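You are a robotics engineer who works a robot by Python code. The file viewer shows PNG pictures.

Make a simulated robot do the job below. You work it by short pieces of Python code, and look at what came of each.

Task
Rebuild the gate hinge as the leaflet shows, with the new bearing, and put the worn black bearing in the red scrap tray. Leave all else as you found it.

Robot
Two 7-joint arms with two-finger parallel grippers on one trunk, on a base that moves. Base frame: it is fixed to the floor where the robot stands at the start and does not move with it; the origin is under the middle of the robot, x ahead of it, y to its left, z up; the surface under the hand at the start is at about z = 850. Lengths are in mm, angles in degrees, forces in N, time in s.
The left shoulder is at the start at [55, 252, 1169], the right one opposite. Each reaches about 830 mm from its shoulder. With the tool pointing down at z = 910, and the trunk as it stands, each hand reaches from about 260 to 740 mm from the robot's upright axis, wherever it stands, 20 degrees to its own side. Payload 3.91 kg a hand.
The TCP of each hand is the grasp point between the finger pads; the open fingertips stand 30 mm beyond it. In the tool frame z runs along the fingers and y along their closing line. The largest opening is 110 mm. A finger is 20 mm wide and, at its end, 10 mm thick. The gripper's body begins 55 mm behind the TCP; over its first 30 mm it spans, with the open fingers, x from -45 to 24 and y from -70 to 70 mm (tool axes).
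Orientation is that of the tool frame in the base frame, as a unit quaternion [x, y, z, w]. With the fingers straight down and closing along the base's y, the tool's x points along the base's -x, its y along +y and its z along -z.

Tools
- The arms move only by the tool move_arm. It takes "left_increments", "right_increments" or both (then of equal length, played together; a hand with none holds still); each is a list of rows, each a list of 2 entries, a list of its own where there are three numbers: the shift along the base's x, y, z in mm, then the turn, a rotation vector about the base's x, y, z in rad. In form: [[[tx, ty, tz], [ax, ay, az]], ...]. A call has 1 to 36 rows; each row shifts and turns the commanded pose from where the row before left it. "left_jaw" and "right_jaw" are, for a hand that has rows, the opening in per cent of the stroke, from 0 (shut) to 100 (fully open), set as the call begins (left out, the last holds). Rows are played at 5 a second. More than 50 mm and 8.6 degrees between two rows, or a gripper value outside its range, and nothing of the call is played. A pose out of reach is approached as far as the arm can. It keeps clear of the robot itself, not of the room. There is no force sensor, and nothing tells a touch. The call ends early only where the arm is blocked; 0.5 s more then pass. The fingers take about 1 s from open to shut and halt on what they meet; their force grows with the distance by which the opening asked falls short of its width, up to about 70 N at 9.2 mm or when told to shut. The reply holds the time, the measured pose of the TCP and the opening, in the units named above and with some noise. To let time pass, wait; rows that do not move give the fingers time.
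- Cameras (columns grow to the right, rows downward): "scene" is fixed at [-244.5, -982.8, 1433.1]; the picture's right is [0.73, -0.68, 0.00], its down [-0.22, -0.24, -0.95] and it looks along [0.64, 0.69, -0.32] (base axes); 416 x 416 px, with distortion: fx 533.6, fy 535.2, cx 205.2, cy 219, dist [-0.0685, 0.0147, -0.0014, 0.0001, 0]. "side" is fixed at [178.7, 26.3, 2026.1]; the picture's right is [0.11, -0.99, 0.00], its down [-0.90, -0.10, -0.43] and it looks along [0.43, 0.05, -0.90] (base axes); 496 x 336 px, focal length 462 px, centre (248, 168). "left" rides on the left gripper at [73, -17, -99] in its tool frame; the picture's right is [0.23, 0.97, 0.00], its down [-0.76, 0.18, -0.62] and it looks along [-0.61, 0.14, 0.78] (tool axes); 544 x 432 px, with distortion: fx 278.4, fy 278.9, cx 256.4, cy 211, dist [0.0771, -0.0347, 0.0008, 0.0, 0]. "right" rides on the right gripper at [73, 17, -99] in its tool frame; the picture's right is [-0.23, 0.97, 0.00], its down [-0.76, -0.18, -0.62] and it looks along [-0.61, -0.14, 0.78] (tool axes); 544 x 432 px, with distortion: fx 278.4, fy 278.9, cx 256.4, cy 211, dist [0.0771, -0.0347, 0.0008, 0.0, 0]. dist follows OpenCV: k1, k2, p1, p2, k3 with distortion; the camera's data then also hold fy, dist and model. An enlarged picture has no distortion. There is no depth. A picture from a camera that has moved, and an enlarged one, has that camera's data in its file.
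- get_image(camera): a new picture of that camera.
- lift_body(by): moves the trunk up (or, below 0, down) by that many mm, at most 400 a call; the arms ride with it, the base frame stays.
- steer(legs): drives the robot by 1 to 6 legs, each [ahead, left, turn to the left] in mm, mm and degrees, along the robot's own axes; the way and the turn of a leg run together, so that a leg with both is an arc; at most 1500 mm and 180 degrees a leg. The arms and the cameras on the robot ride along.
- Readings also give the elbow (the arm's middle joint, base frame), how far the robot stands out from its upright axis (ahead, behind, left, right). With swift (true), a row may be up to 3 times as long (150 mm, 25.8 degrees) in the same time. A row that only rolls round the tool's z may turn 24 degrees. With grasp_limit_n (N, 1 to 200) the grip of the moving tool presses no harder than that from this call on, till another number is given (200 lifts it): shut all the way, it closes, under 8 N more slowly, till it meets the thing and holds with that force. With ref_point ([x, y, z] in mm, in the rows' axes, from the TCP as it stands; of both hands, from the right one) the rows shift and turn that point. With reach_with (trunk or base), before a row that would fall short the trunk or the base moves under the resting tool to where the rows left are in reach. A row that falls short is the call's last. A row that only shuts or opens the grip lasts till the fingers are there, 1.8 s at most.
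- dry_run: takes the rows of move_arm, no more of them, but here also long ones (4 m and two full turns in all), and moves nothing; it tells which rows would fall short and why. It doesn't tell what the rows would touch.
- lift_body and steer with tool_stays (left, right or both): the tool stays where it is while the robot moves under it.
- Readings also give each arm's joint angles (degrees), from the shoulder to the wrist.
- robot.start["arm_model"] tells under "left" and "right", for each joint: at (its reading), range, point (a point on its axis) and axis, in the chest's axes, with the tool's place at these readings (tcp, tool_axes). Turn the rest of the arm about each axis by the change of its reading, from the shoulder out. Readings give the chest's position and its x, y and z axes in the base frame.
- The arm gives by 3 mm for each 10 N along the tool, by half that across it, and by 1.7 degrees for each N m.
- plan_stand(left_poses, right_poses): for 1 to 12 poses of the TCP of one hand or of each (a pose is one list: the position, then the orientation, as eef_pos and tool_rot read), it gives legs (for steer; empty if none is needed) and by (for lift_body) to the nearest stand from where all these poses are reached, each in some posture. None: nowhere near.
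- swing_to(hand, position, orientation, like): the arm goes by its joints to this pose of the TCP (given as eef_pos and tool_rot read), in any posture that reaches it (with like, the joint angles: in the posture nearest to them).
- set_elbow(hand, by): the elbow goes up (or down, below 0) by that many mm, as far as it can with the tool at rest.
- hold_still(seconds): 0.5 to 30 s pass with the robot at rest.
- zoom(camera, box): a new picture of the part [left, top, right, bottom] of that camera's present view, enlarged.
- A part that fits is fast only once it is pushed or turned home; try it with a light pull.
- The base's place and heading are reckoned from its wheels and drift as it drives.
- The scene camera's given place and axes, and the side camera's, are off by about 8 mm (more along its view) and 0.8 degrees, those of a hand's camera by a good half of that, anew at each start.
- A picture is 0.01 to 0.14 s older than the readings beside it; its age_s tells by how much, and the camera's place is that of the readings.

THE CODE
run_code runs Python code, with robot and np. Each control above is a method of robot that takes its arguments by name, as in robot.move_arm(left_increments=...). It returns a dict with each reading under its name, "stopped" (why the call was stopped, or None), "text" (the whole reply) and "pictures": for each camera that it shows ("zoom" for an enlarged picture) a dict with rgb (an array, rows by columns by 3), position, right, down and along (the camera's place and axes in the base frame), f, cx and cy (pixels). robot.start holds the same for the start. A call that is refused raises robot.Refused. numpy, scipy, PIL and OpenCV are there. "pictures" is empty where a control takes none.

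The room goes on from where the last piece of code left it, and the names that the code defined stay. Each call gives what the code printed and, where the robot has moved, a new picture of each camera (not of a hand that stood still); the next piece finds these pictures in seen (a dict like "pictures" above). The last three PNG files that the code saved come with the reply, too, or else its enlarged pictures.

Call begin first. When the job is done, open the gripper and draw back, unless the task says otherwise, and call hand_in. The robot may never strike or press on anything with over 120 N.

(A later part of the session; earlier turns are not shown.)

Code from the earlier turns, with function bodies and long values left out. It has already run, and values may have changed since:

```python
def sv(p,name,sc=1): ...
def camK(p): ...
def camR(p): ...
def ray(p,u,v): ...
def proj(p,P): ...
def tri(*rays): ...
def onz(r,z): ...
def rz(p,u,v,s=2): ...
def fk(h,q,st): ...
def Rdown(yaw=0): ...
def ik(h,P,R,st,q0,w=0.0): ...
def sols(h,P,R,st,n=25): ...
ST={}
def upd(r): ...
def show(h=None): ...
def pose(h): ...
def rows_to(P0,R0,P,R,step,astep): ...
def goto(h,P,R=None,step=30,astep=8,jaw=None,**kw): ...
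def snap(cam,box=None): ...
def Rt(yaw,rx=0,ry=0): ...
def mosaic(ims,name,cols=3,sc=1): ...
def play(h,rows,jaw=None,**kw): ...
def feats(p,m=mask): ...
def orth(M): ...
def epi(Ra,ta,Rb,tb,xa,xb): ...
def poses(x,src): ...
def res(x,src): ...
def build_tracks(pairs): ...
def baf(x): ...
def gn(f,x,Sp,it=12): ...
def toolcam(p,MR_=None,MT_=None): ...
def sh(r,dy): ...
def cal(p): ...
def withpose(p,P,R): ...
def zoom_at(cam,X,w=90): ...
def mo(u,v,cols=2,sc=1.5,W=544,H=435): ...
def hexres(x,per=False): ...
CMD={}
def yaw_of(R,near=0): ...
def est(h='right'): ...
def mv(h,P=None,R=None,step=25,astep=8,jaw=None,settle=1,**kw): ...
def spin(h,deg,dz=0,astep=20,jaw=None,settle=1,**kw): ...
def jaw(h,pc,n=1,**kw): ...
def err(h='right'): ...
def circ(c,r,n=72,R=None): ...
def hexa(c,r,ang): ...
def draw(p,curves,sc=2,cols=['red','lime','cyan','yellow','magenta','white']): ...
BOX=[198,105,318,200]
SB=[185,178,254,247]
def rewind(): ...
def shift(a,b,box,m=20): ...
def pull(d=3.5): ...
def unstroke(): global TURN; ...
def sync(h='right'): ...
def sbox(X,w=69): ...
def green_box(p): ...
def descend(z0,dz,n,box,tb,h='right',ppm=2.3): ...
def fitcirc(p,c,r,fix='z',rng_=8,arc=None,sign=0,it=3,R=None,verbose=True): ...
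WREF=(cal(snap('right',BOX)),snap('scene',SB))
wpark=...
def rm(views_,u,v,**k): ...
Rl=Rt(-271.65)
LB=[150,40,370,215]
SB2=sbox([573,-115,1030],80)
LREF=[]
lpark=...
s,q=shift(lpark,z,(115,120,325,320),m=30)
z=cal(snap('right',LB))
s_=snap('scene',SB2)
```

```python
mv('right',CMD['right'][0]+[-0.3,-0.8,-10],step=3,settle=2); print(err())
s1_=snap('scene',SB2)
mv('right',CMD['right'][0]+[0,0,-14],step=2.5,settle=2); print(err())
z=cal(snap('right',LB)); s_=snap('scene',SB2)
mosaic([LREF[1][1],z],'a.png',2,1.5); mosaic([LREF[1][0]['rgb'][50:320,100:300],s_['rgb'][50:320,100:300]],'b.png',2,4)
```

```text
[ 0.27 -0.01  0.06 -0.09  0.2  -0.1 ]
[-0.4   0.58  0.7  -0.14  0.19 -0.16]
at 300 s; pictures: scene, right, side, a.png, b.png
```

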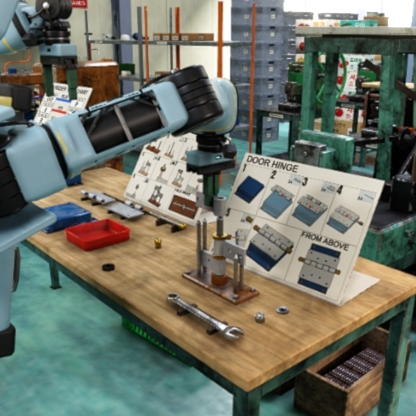

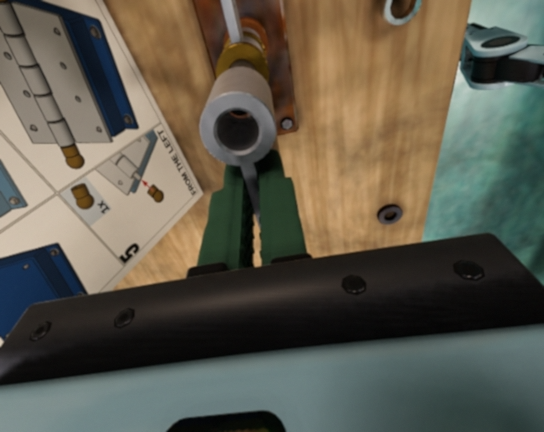

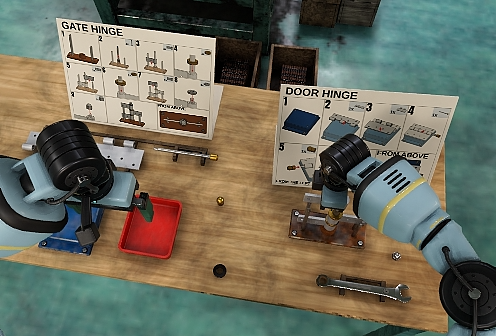

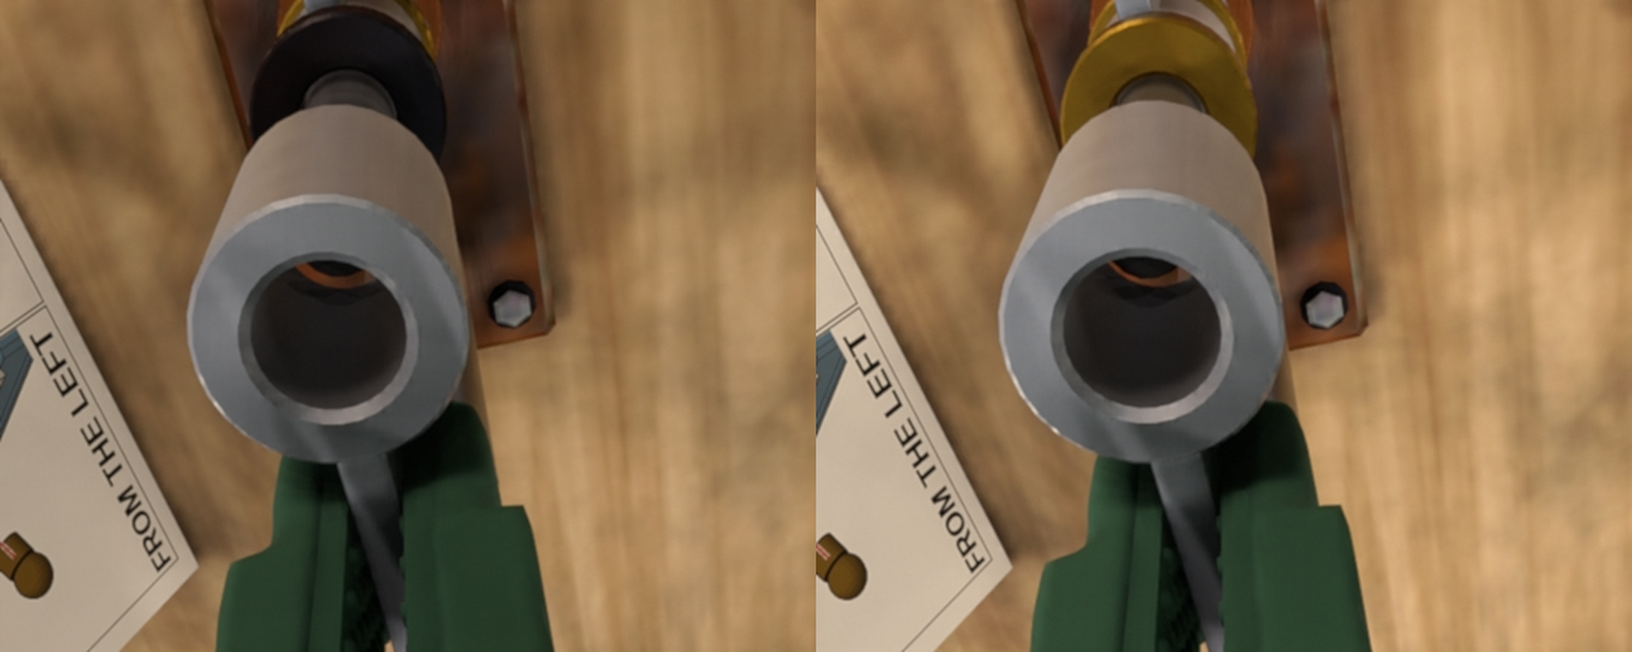

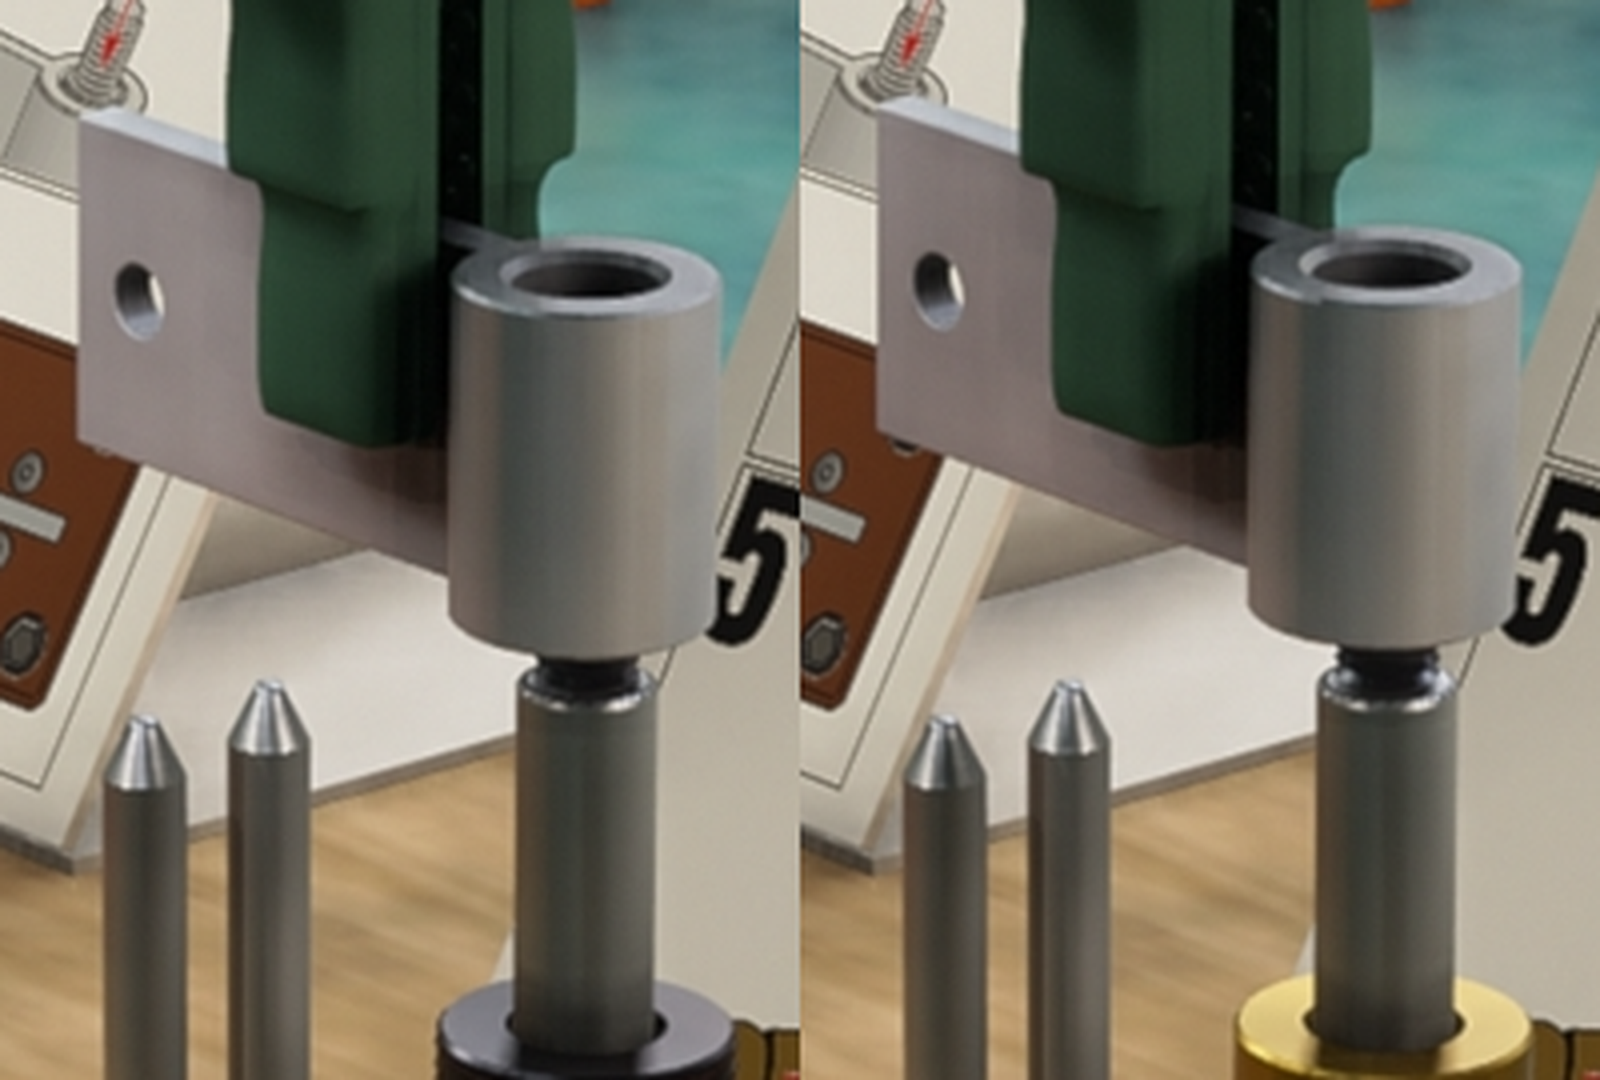

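```python
mv('right',CMD['right'][0]+[0,-0.3,0],settle=1)
hit,ims=descend(None,3,8,SB2,(160,60,275,170),ppm=2.05)
z=cal(snap('right',LB)); sv(z,'a.png',1.5); sv(ims[-1],'b.png',2); sv(snap('side',[290,175,373,231]),'c.png',1.5)
```

```text
cmd 1075.0 px [0.18 8.26] 0.995 est z 1074.9 [-0.02 -0.28] [-0.09  0.24 -0.17] 5.4
cmd 1072.0 px [0.23 5.01] 0.997 est z 1072.9 [-0.56 -1.03] [-0.13  0.22 -0.12] 5.4
cmd 1069.0 px [0.11 6.64] 0.995 est z 1069.7 [-0.2  -0.74] [-0.07  0.24 -0.15] 5.4
cmd 1066.0 px [-0.37  5.95] 0.994 est z 1067.4 [-0.67 -0.11] [-0.06  0.22 -0.1 ] 5.4
cmd 1063.0 px [-1.39  8.81] 0.992 est z 1063.2 [-1.08 -0.23] [-0.1   0.08 -0.14] 5.4
cmd 1060.0 px [0.48 3.96] 0.994 est z 1060.6 [-0.27 -0.61] [-0.12  0.1  -0.13] 5.4
cmd 1057.0 px [0.17 8.38] 0.993 est z 1057.0 [-1.11 -0.77] [-0.02  0.19 -0.16] 5.4
cmd 1054.0 px [0.21 6.9 ] 0.996 est z 1053.9 [-0.81 -0.53] [-0.1   0.22 -0.11] 5.4
at 306 s; pictures: scene, right, side, a.png, b.png, c.png
```

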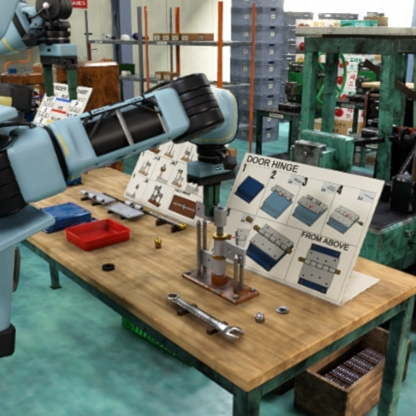

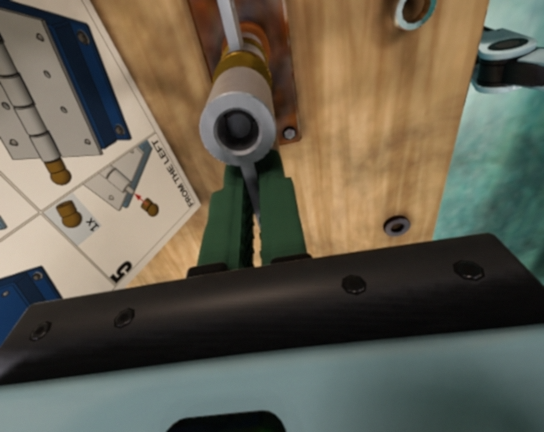

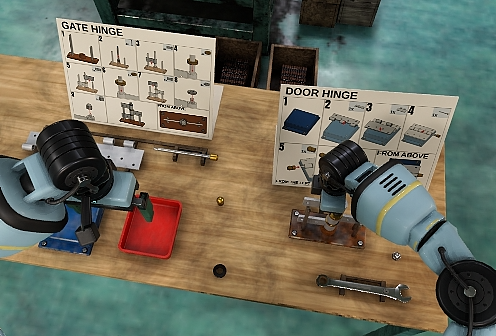

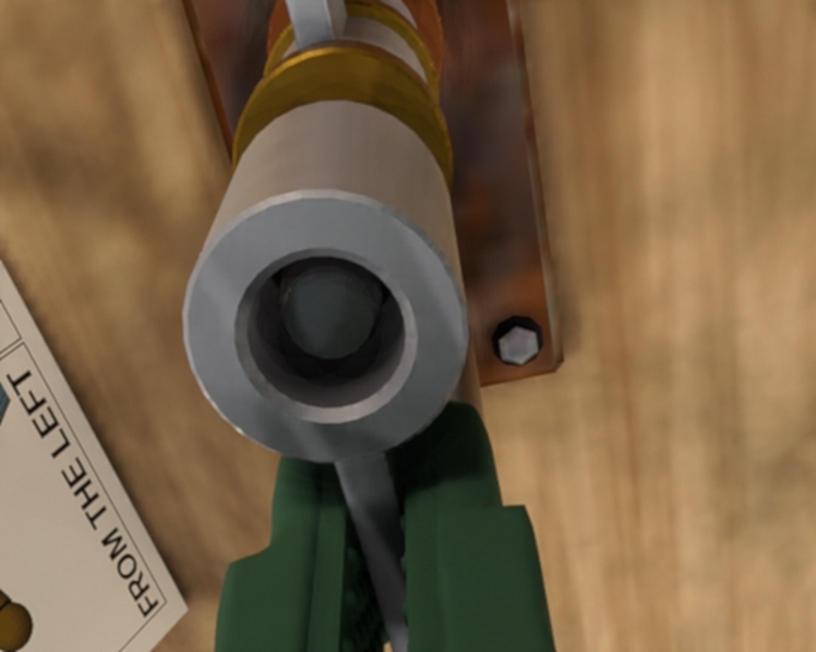

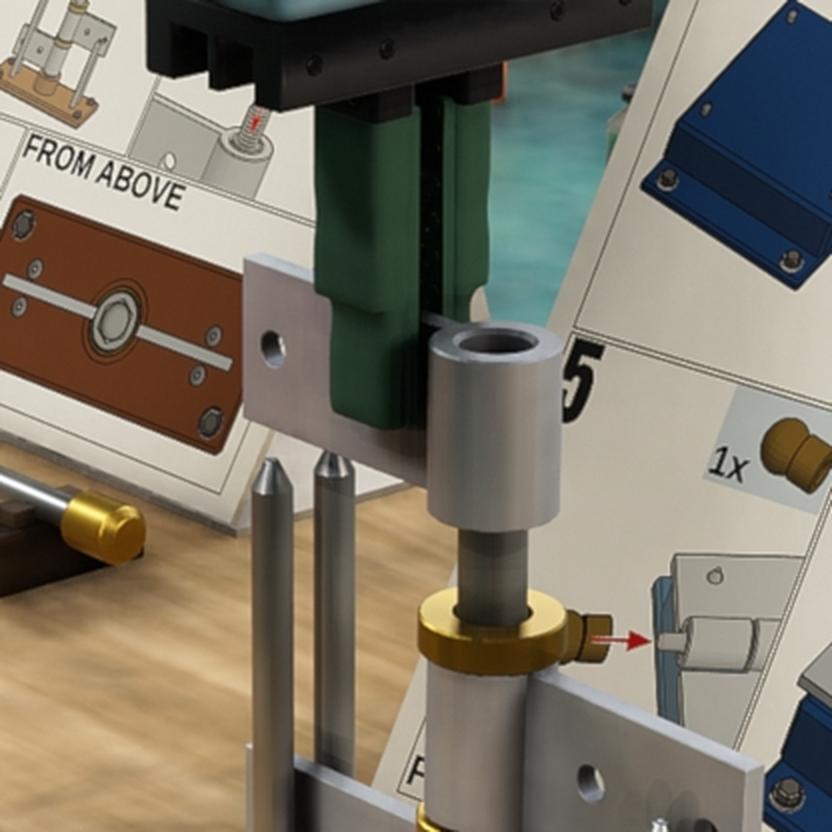

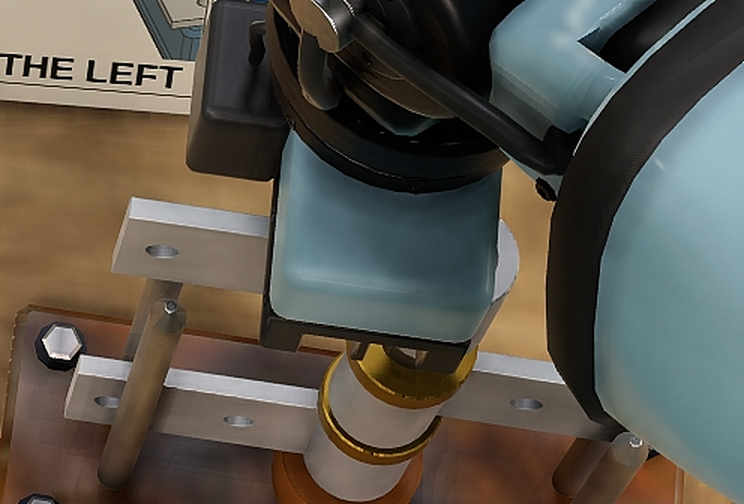

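```python
hit,ims=descend(None,3,7,SB2,(160,60,245,210),ppm=2.05)
if not hit:
    hit,ims=descend(None,1.7,6,SB2,(160,100,245,250),ppm=2.05)
z=cal(snap('right',LB)); sv(z,'a.png',1.5); sv(ims[-1],'b.png',2)
```

```text
cmd 1051.0 px [-0.16  6.43] 0.992 est z 1050.5 [-0.87 -0.85] [-0.01  0.13 -0.12] 5.4
cmd 1048.0 px [0.33 6.19] 0.947 est z 1047.8 [-0.75 -0.86] [-0.08  0.2  -0.13] 5.4
cmd 1045.0 px [-0.32  6.55] 0.913 est z 1044.5 [-0.91 -1.39] [-0.01  0.18 -0.12] 5.4
cmd 1042.0 px [0.37 6.05] 0.927 est z 1041.5 [-0.2  -1.39] [-0.04  0.13 -0.15] 5.4
cmd 1039.0 px [-0.09  5.82] 0.932 est z 1039.1 [-0.58 -1.65] [ 0.02  0.18 -0.14] 5.4
cmd 1036.0 px [-0.76  4.44] 0.936 est z 1036.5 [-0.3  -0.68] [-0.06  0.06 -0.18] 5.4
cmd 1033.0 px [0.7  2.67] 0.892 est z 1032.7 [-0.44 -0.67] [-0.03  0.21 -0.12] 5.4
cmd 1031.3 px [-0.14  0.3 ] 0.94 est z 1031.2 [-0.05 -1.09] [-0.07  0.18 -0.14] 5.4
at 312 s; pictures: scene, right, side, a.png, b.png
```

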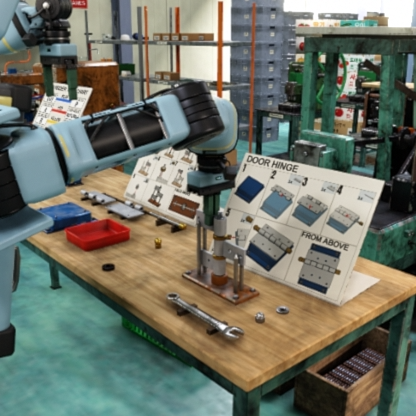

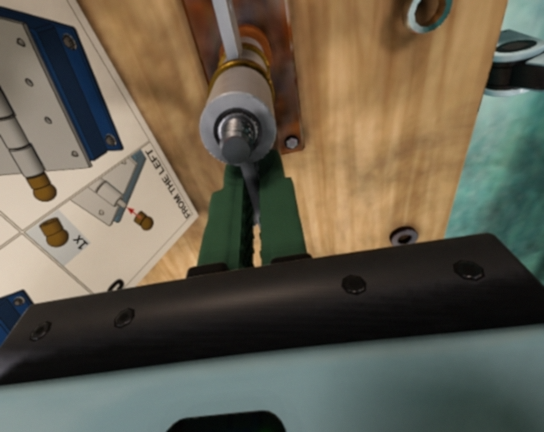

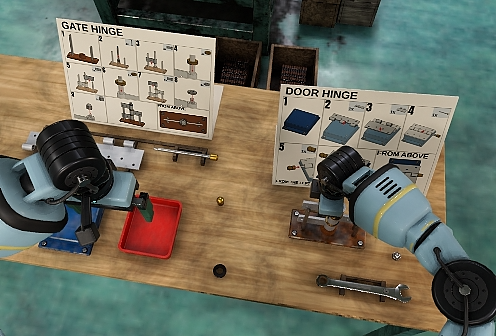

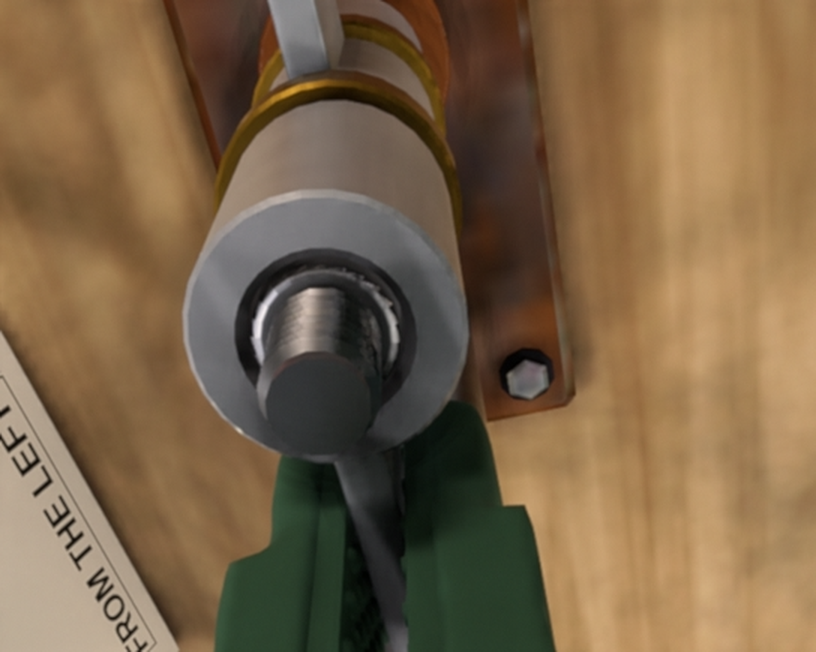

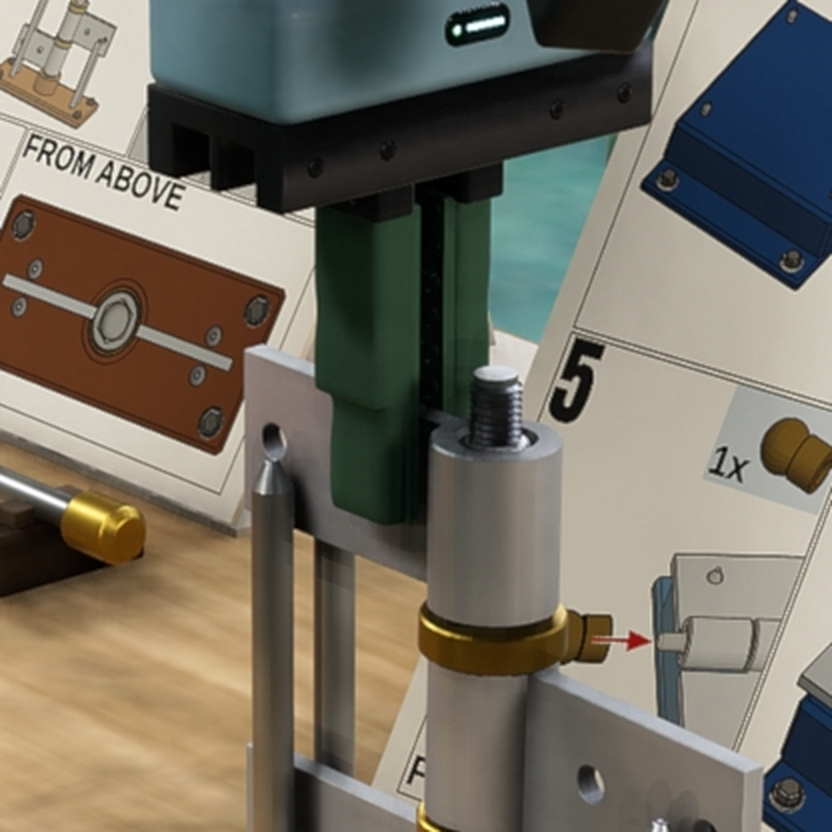

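```python
hit,ims=descend(None,1.5,4,SB2,(90,30,300,90),ppm=2.05)
if hit:
    mv('right',CMD['right'][0]+[0,0,1.0]); print(est()[0])
    jaw('right',22,2); s_=snap('scene',SB2)
    mv('right',CMD['right'][0]+[0,0,35],step=8); mv('right',CMD['right'][0]+[0,0,45],step=20)
    mosaic([ims[-1],s_,snap('scene',SB2)],'b.png',3,1.3)
else: sv(ims[-1],'b.png',2)
```

```text
cmd 1029.8 px [-0.25  1.9 ] 0.998 est z 1030.1 [-0.51  0.36] [-0.13  0.25 -0.12] 5.4
cmd 1028.3 px [0.22 1.16] 0.996 est z 1029.0 [ 0.32 -0.44] [-0.1   0.21 -0.17] 5.4
cmd 1026.8 px [-0.24  1.09] 0.995 est z 1028.8 [ 0.51 -0.19] [-0.08  0.11 -0.13] 5.4
cmd 1025.3 px [-0.88  0.03] 0.997 est z 1028.0 [-0.71  0.04] [-0.32  0.02 -0.08] 5.4
[ 573.18 -104.67 1028.04]
at 319 s; pictures: scene, right, side, b.png
```

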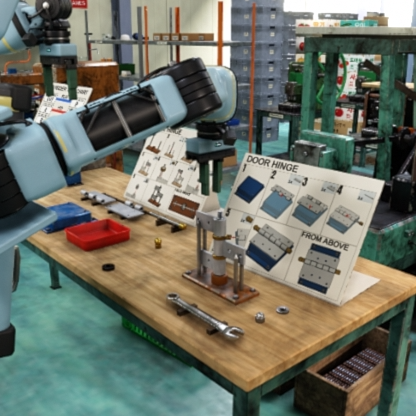

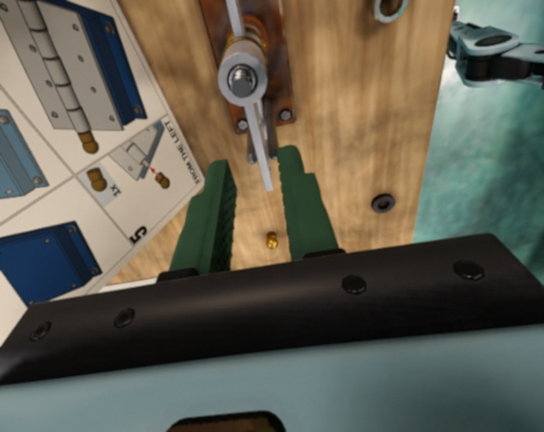

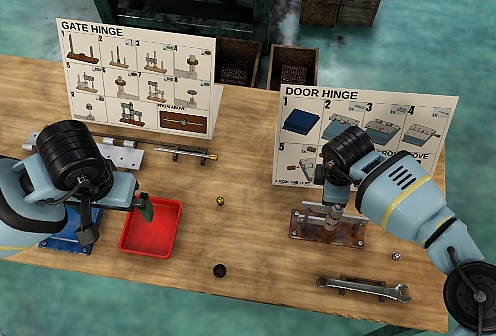

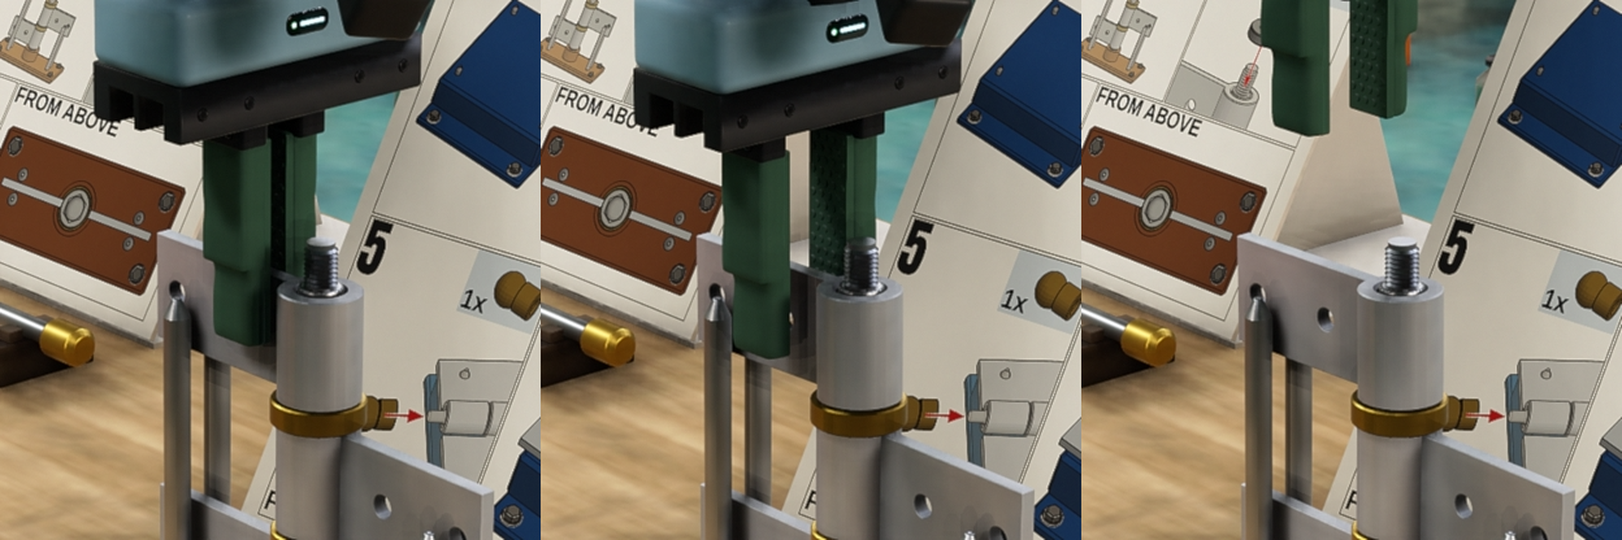

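```python
spin('right',180,jaw=42); 
mv('right',[588,-321,1110],Rt(0))
mv('right',[588,-321,960],step=30); print(sync())
mv('right',[588,-321,900],step=12,settle=2); print(sync()); show('right')
z=cal(snap('right',[180,80,340,208])); c,r_=fitcirc(z,[587.5,-321,857],13.5,rng_=14); print(z['P'])
sv(draw(z,[circ(c,r_)]),'a.png')
```

```text
[-0.67  0.2   0.55  0.1   0.22  0.11]
[-0.65 -0.7   0.57  0.19  0.2  -0.02]
right [587.7, -321.2, 900.0] [0.0, 1.0, 0.002, -0.002] w 46.2 [90.4, 32.3, -101.4, 54.0, -87.0, 71.3, -157.9]
chest [-5.2, 0.2, 1250.7] [0.9825, 0.0, -0.1861] t 327.3 [2.5, -2.5, 0.0]
circle [ 587.6  -320.69  857.  ] 13.7 res 0.2
[ 587.35 -321.7   900.57]
at 327 s; pictures: scene, right, side, a.png
```

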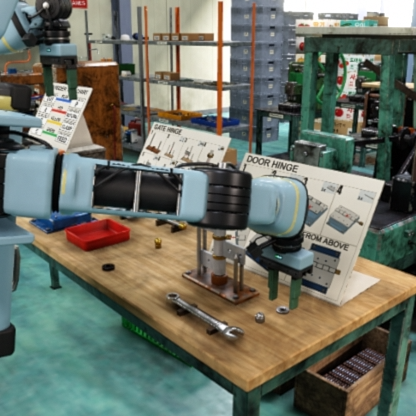

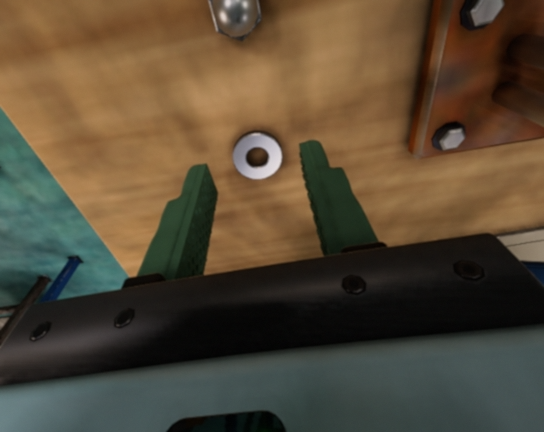

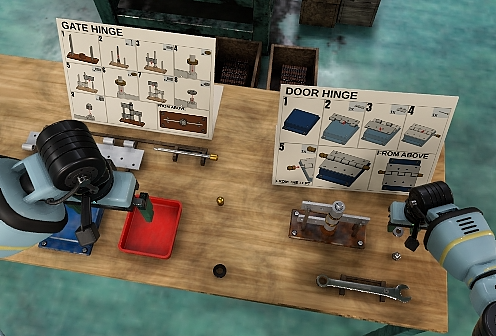

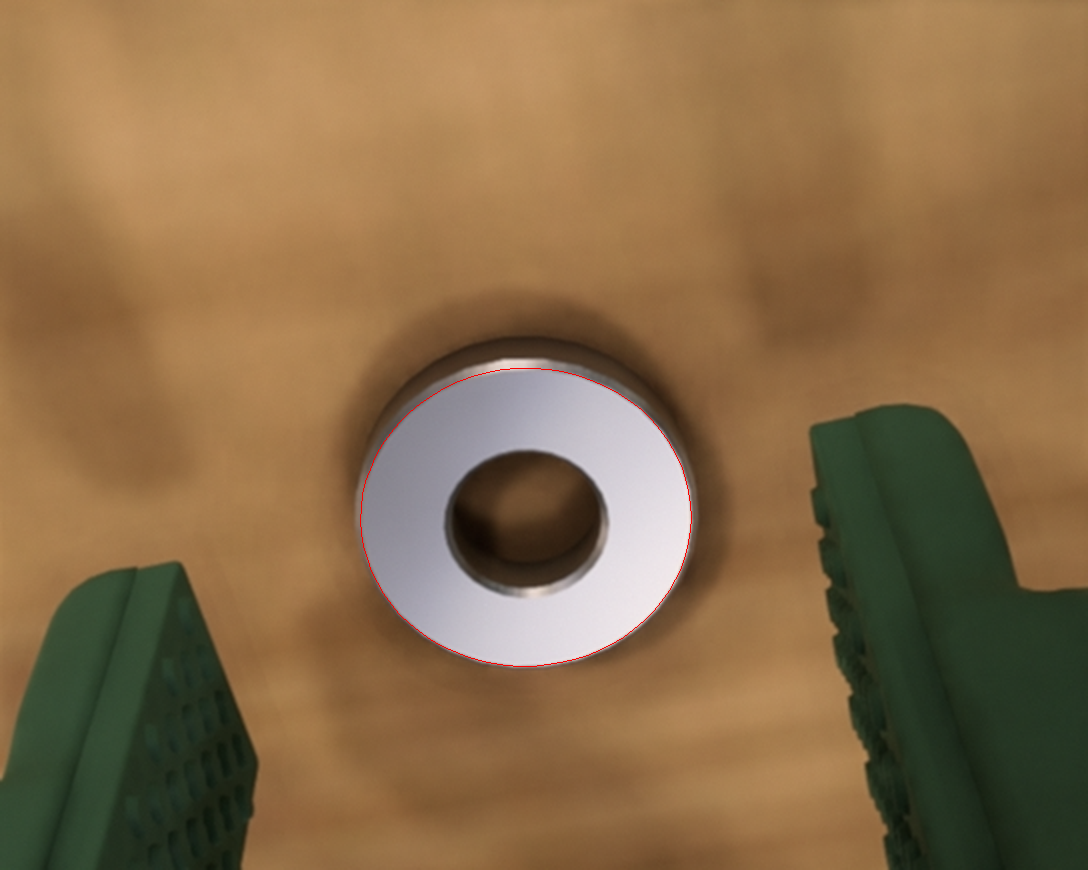

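```python
mv('right',[587.8,-320.7,886],step=6,settle=2); print(err())
mv('right',[587.8,-320.7,881.7],step=2,settle=2); print(err())
z=cal(snap('right',BOX))
cw0,rw0=fitcirc(toolcam(wpark),[0,0,24.3],13.6,rng_=14)
cw,rw=fitcirc(toolcam(z),[0,0,24.3],13.6,rng_=14)
mosaic([wpark,z],'a.png',2,1.5); bx=sbox([588,-321,870],69); sv(snap('scene',bx),'b.png',2)
```

```text
[ 0.43  0.25 -1.06  0.11  0.19  0.05]
[ 0.52  0.31 -1.69  0.13  0.25  0.03]
circle [-0.38  0.17 24.3 ] 13.83 res 0.14
circle [-0.15 -0.54 24.3 ] 13.81 res 0.12
at 330 s; pictures: scene, right, side, a.png, b.png
```

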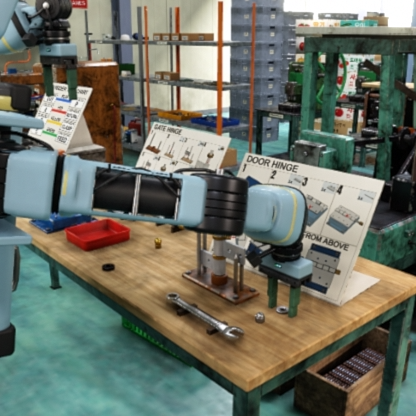

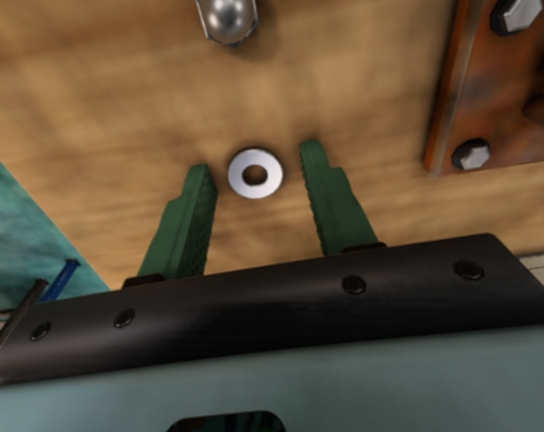

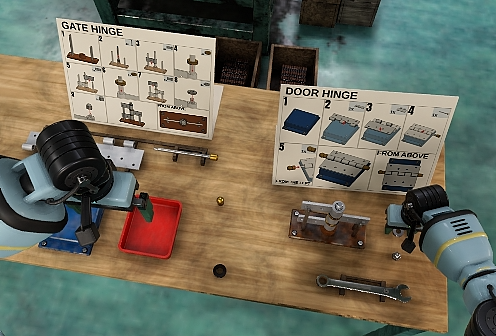

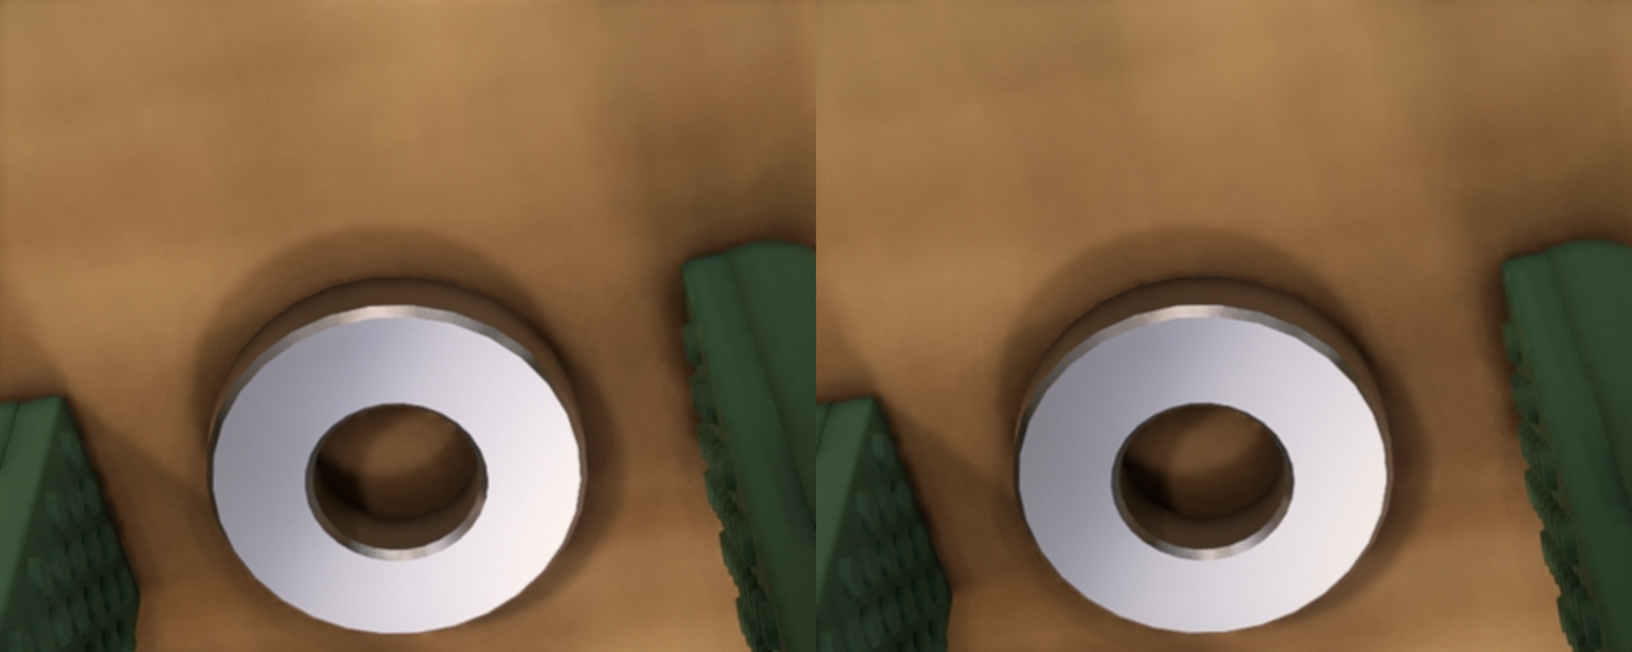

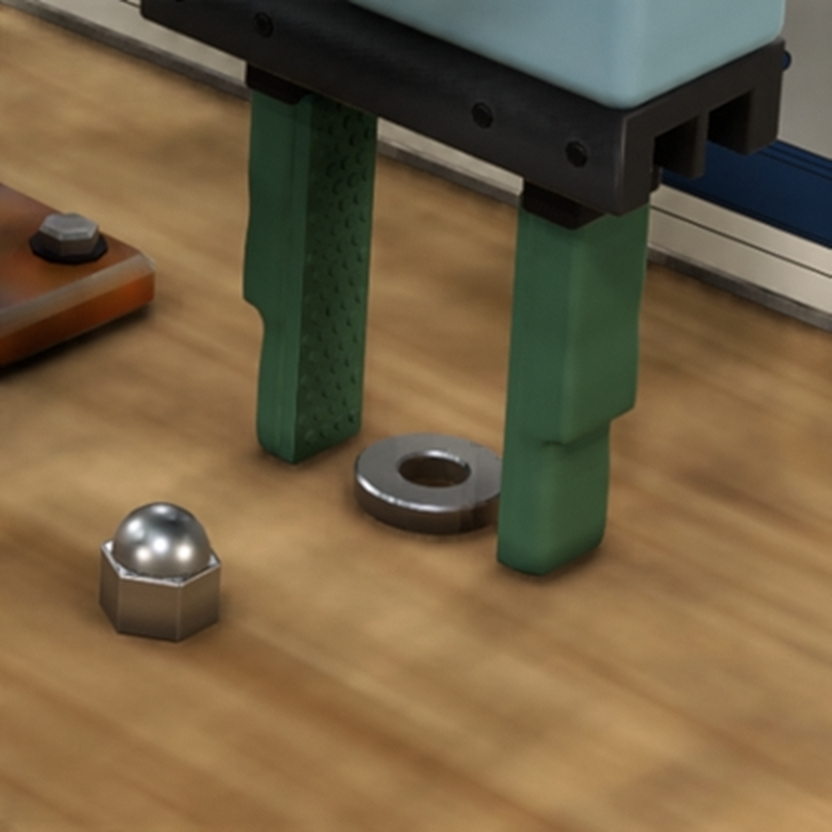

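```python
mv('right',CMD['right'][0]+[0,-0.4,0.6],settle=1)
jaw('right',0,2,grasp_limit_n=30); print(ST['right_width'],est()[0])
mv('right',CMD['right'][0]+[0,0,30],step=8); print(ST['right_width'])
mv('right',[588,-321,1105],step=30); mv('right',[573.6,-134.6,1105],Rt(-90)); print(sync())
mv('right',[573.6,-134.6,1085],step=6,settle=2); print(sync())
mv('right',[573.6,-134.6,1076],step=3,settle=2); print(err()); show('right')
z=cal(snap('right',BOX)); s_=snap('scene',SB)
mosaic([WREF[0],z],'a.png',2,1.5); mosaic([WREF[1]['rgb'][120:300,120:320],s_['rgb'][120:300,120:320]],'b.png',2,4)
```

```text
26.7 [ 588.42 -321.56  881.47]
26.7
[ 0.2   0.97 -2.    0.1   0.1   0.08]
[ 1.07  0.65 -0.12  0.11  0.1   0.1 ]
[-0.12 -0.66 -0.62  0.1   0.06  0.1 ]
right [573.2, -135.4, 1075.6] [0.707, 0.708, 0.0, -0.001] w 26.7 [109.8, 19.3, -102.9, 66.3, -78.1, 84.4, -44.7]
chest [-4.2, -0.0, 1250.4] [0.9821, 0.0, -0.1886] t 340.4 [2.5, -2.5, 0.0]
at 340 s; pictures: scene, right, side, a.png, b.png
```

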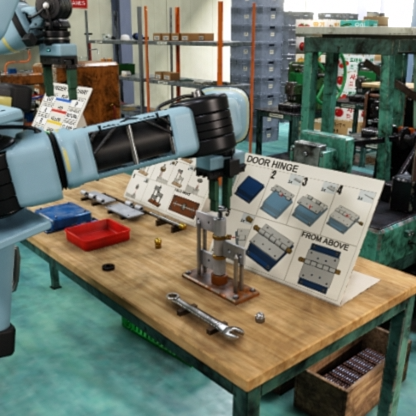

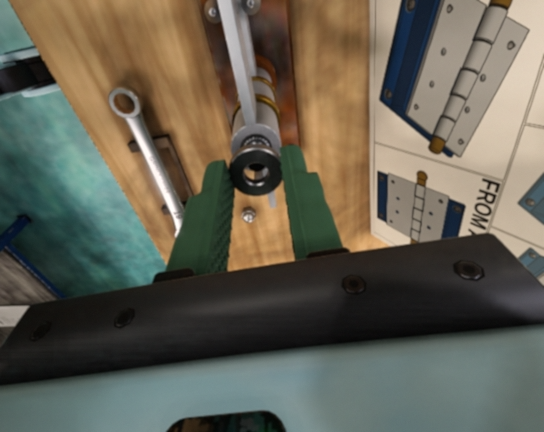

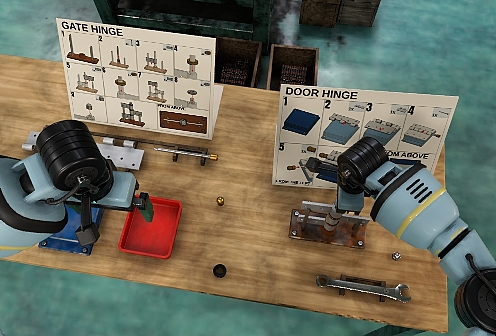

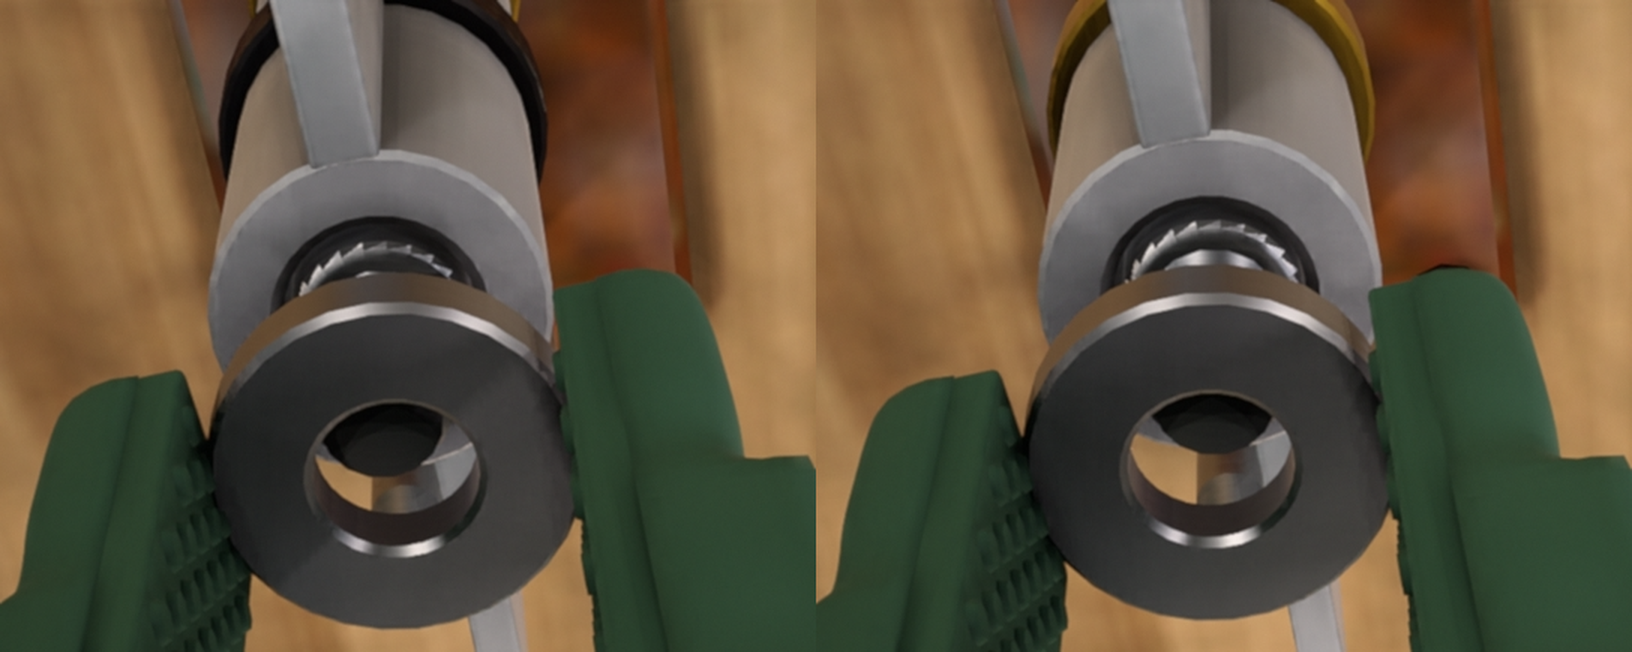

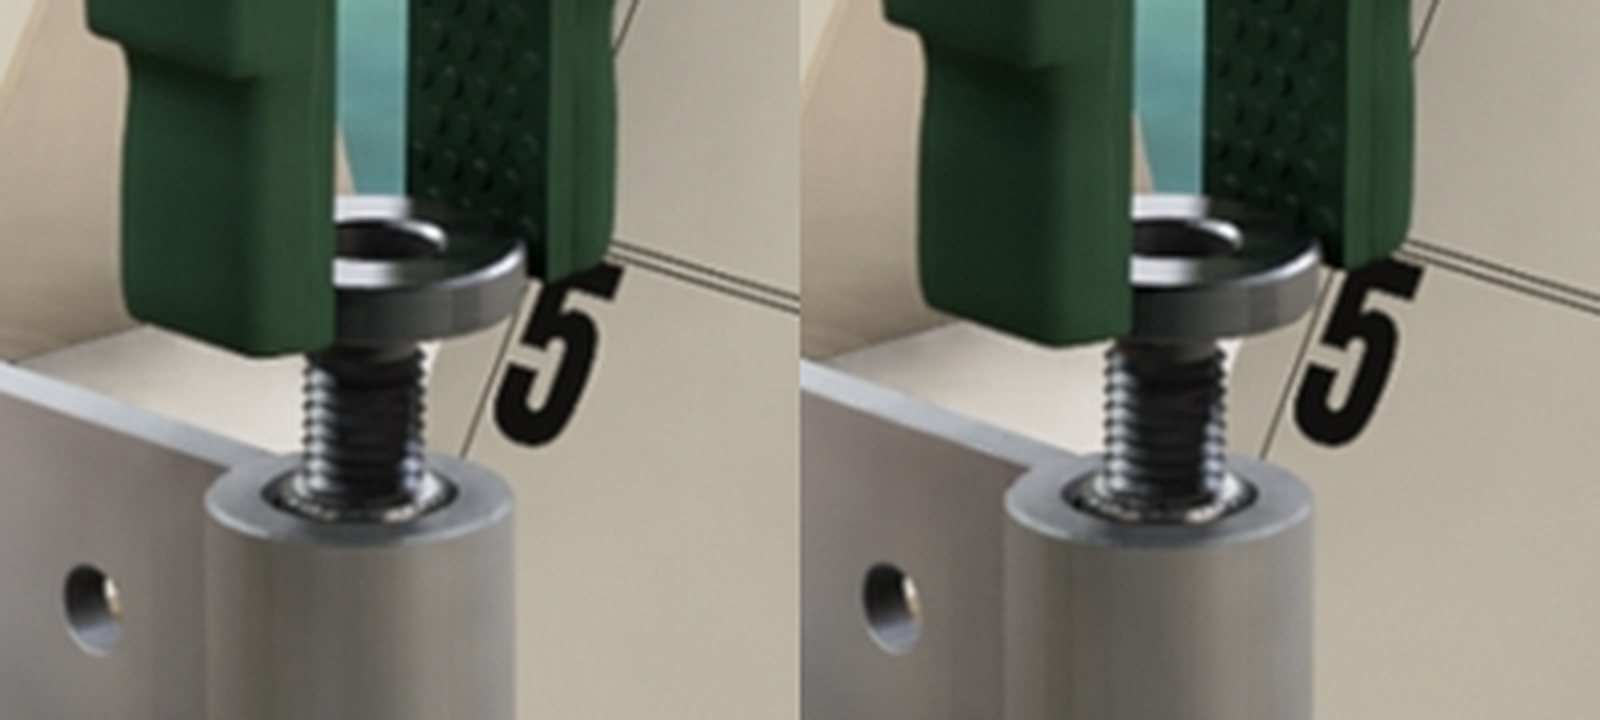

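```python
T=toolcam(z)
cw,rw=fitcirc(T,[0.3,0,24.8],7.0,rng_=6)
cp,rp=fitcirc(T,[2,0,34.8],4.95,fix='both',rng_=14,arc=[(130,230)])
print('pin-washer in tool xy',(cp-cw)[:2],'base',Rt(-90).apply([*(cp-cw)[:2],0]))
sv(draw(T,[circ(cw,rw),circ(cp,rp)]),'c.png',.7)
d=Rt(-90).apply([*(cp-cw)[:2],0])
if np.linalg.norm(d)<3:
    mv('right',CMD['right'][0]+d+[0,0,-1.5],settle=2); print(err())
z=cal(snap('right',BOX)); s_=snap('scene',SB)
sv(z,'a.png',1.5); sv(s_['rgb'][120:300,120:320],'b.png',4)
```

```text
circle [ 0.31  0.16 24.8 ] 6.74 res 0.24
circle [ 0.93  0.64 34.8 ] 4.95 res 0.08
pin-washer in tool xy [0.61 0.48] base [0.48 0.61 0.  ]
[-0.08 -1.33 -0.57  0.07  0.1   0.11]
at 341 s; pictures: scene, side, c.png, a.png, b.png
```

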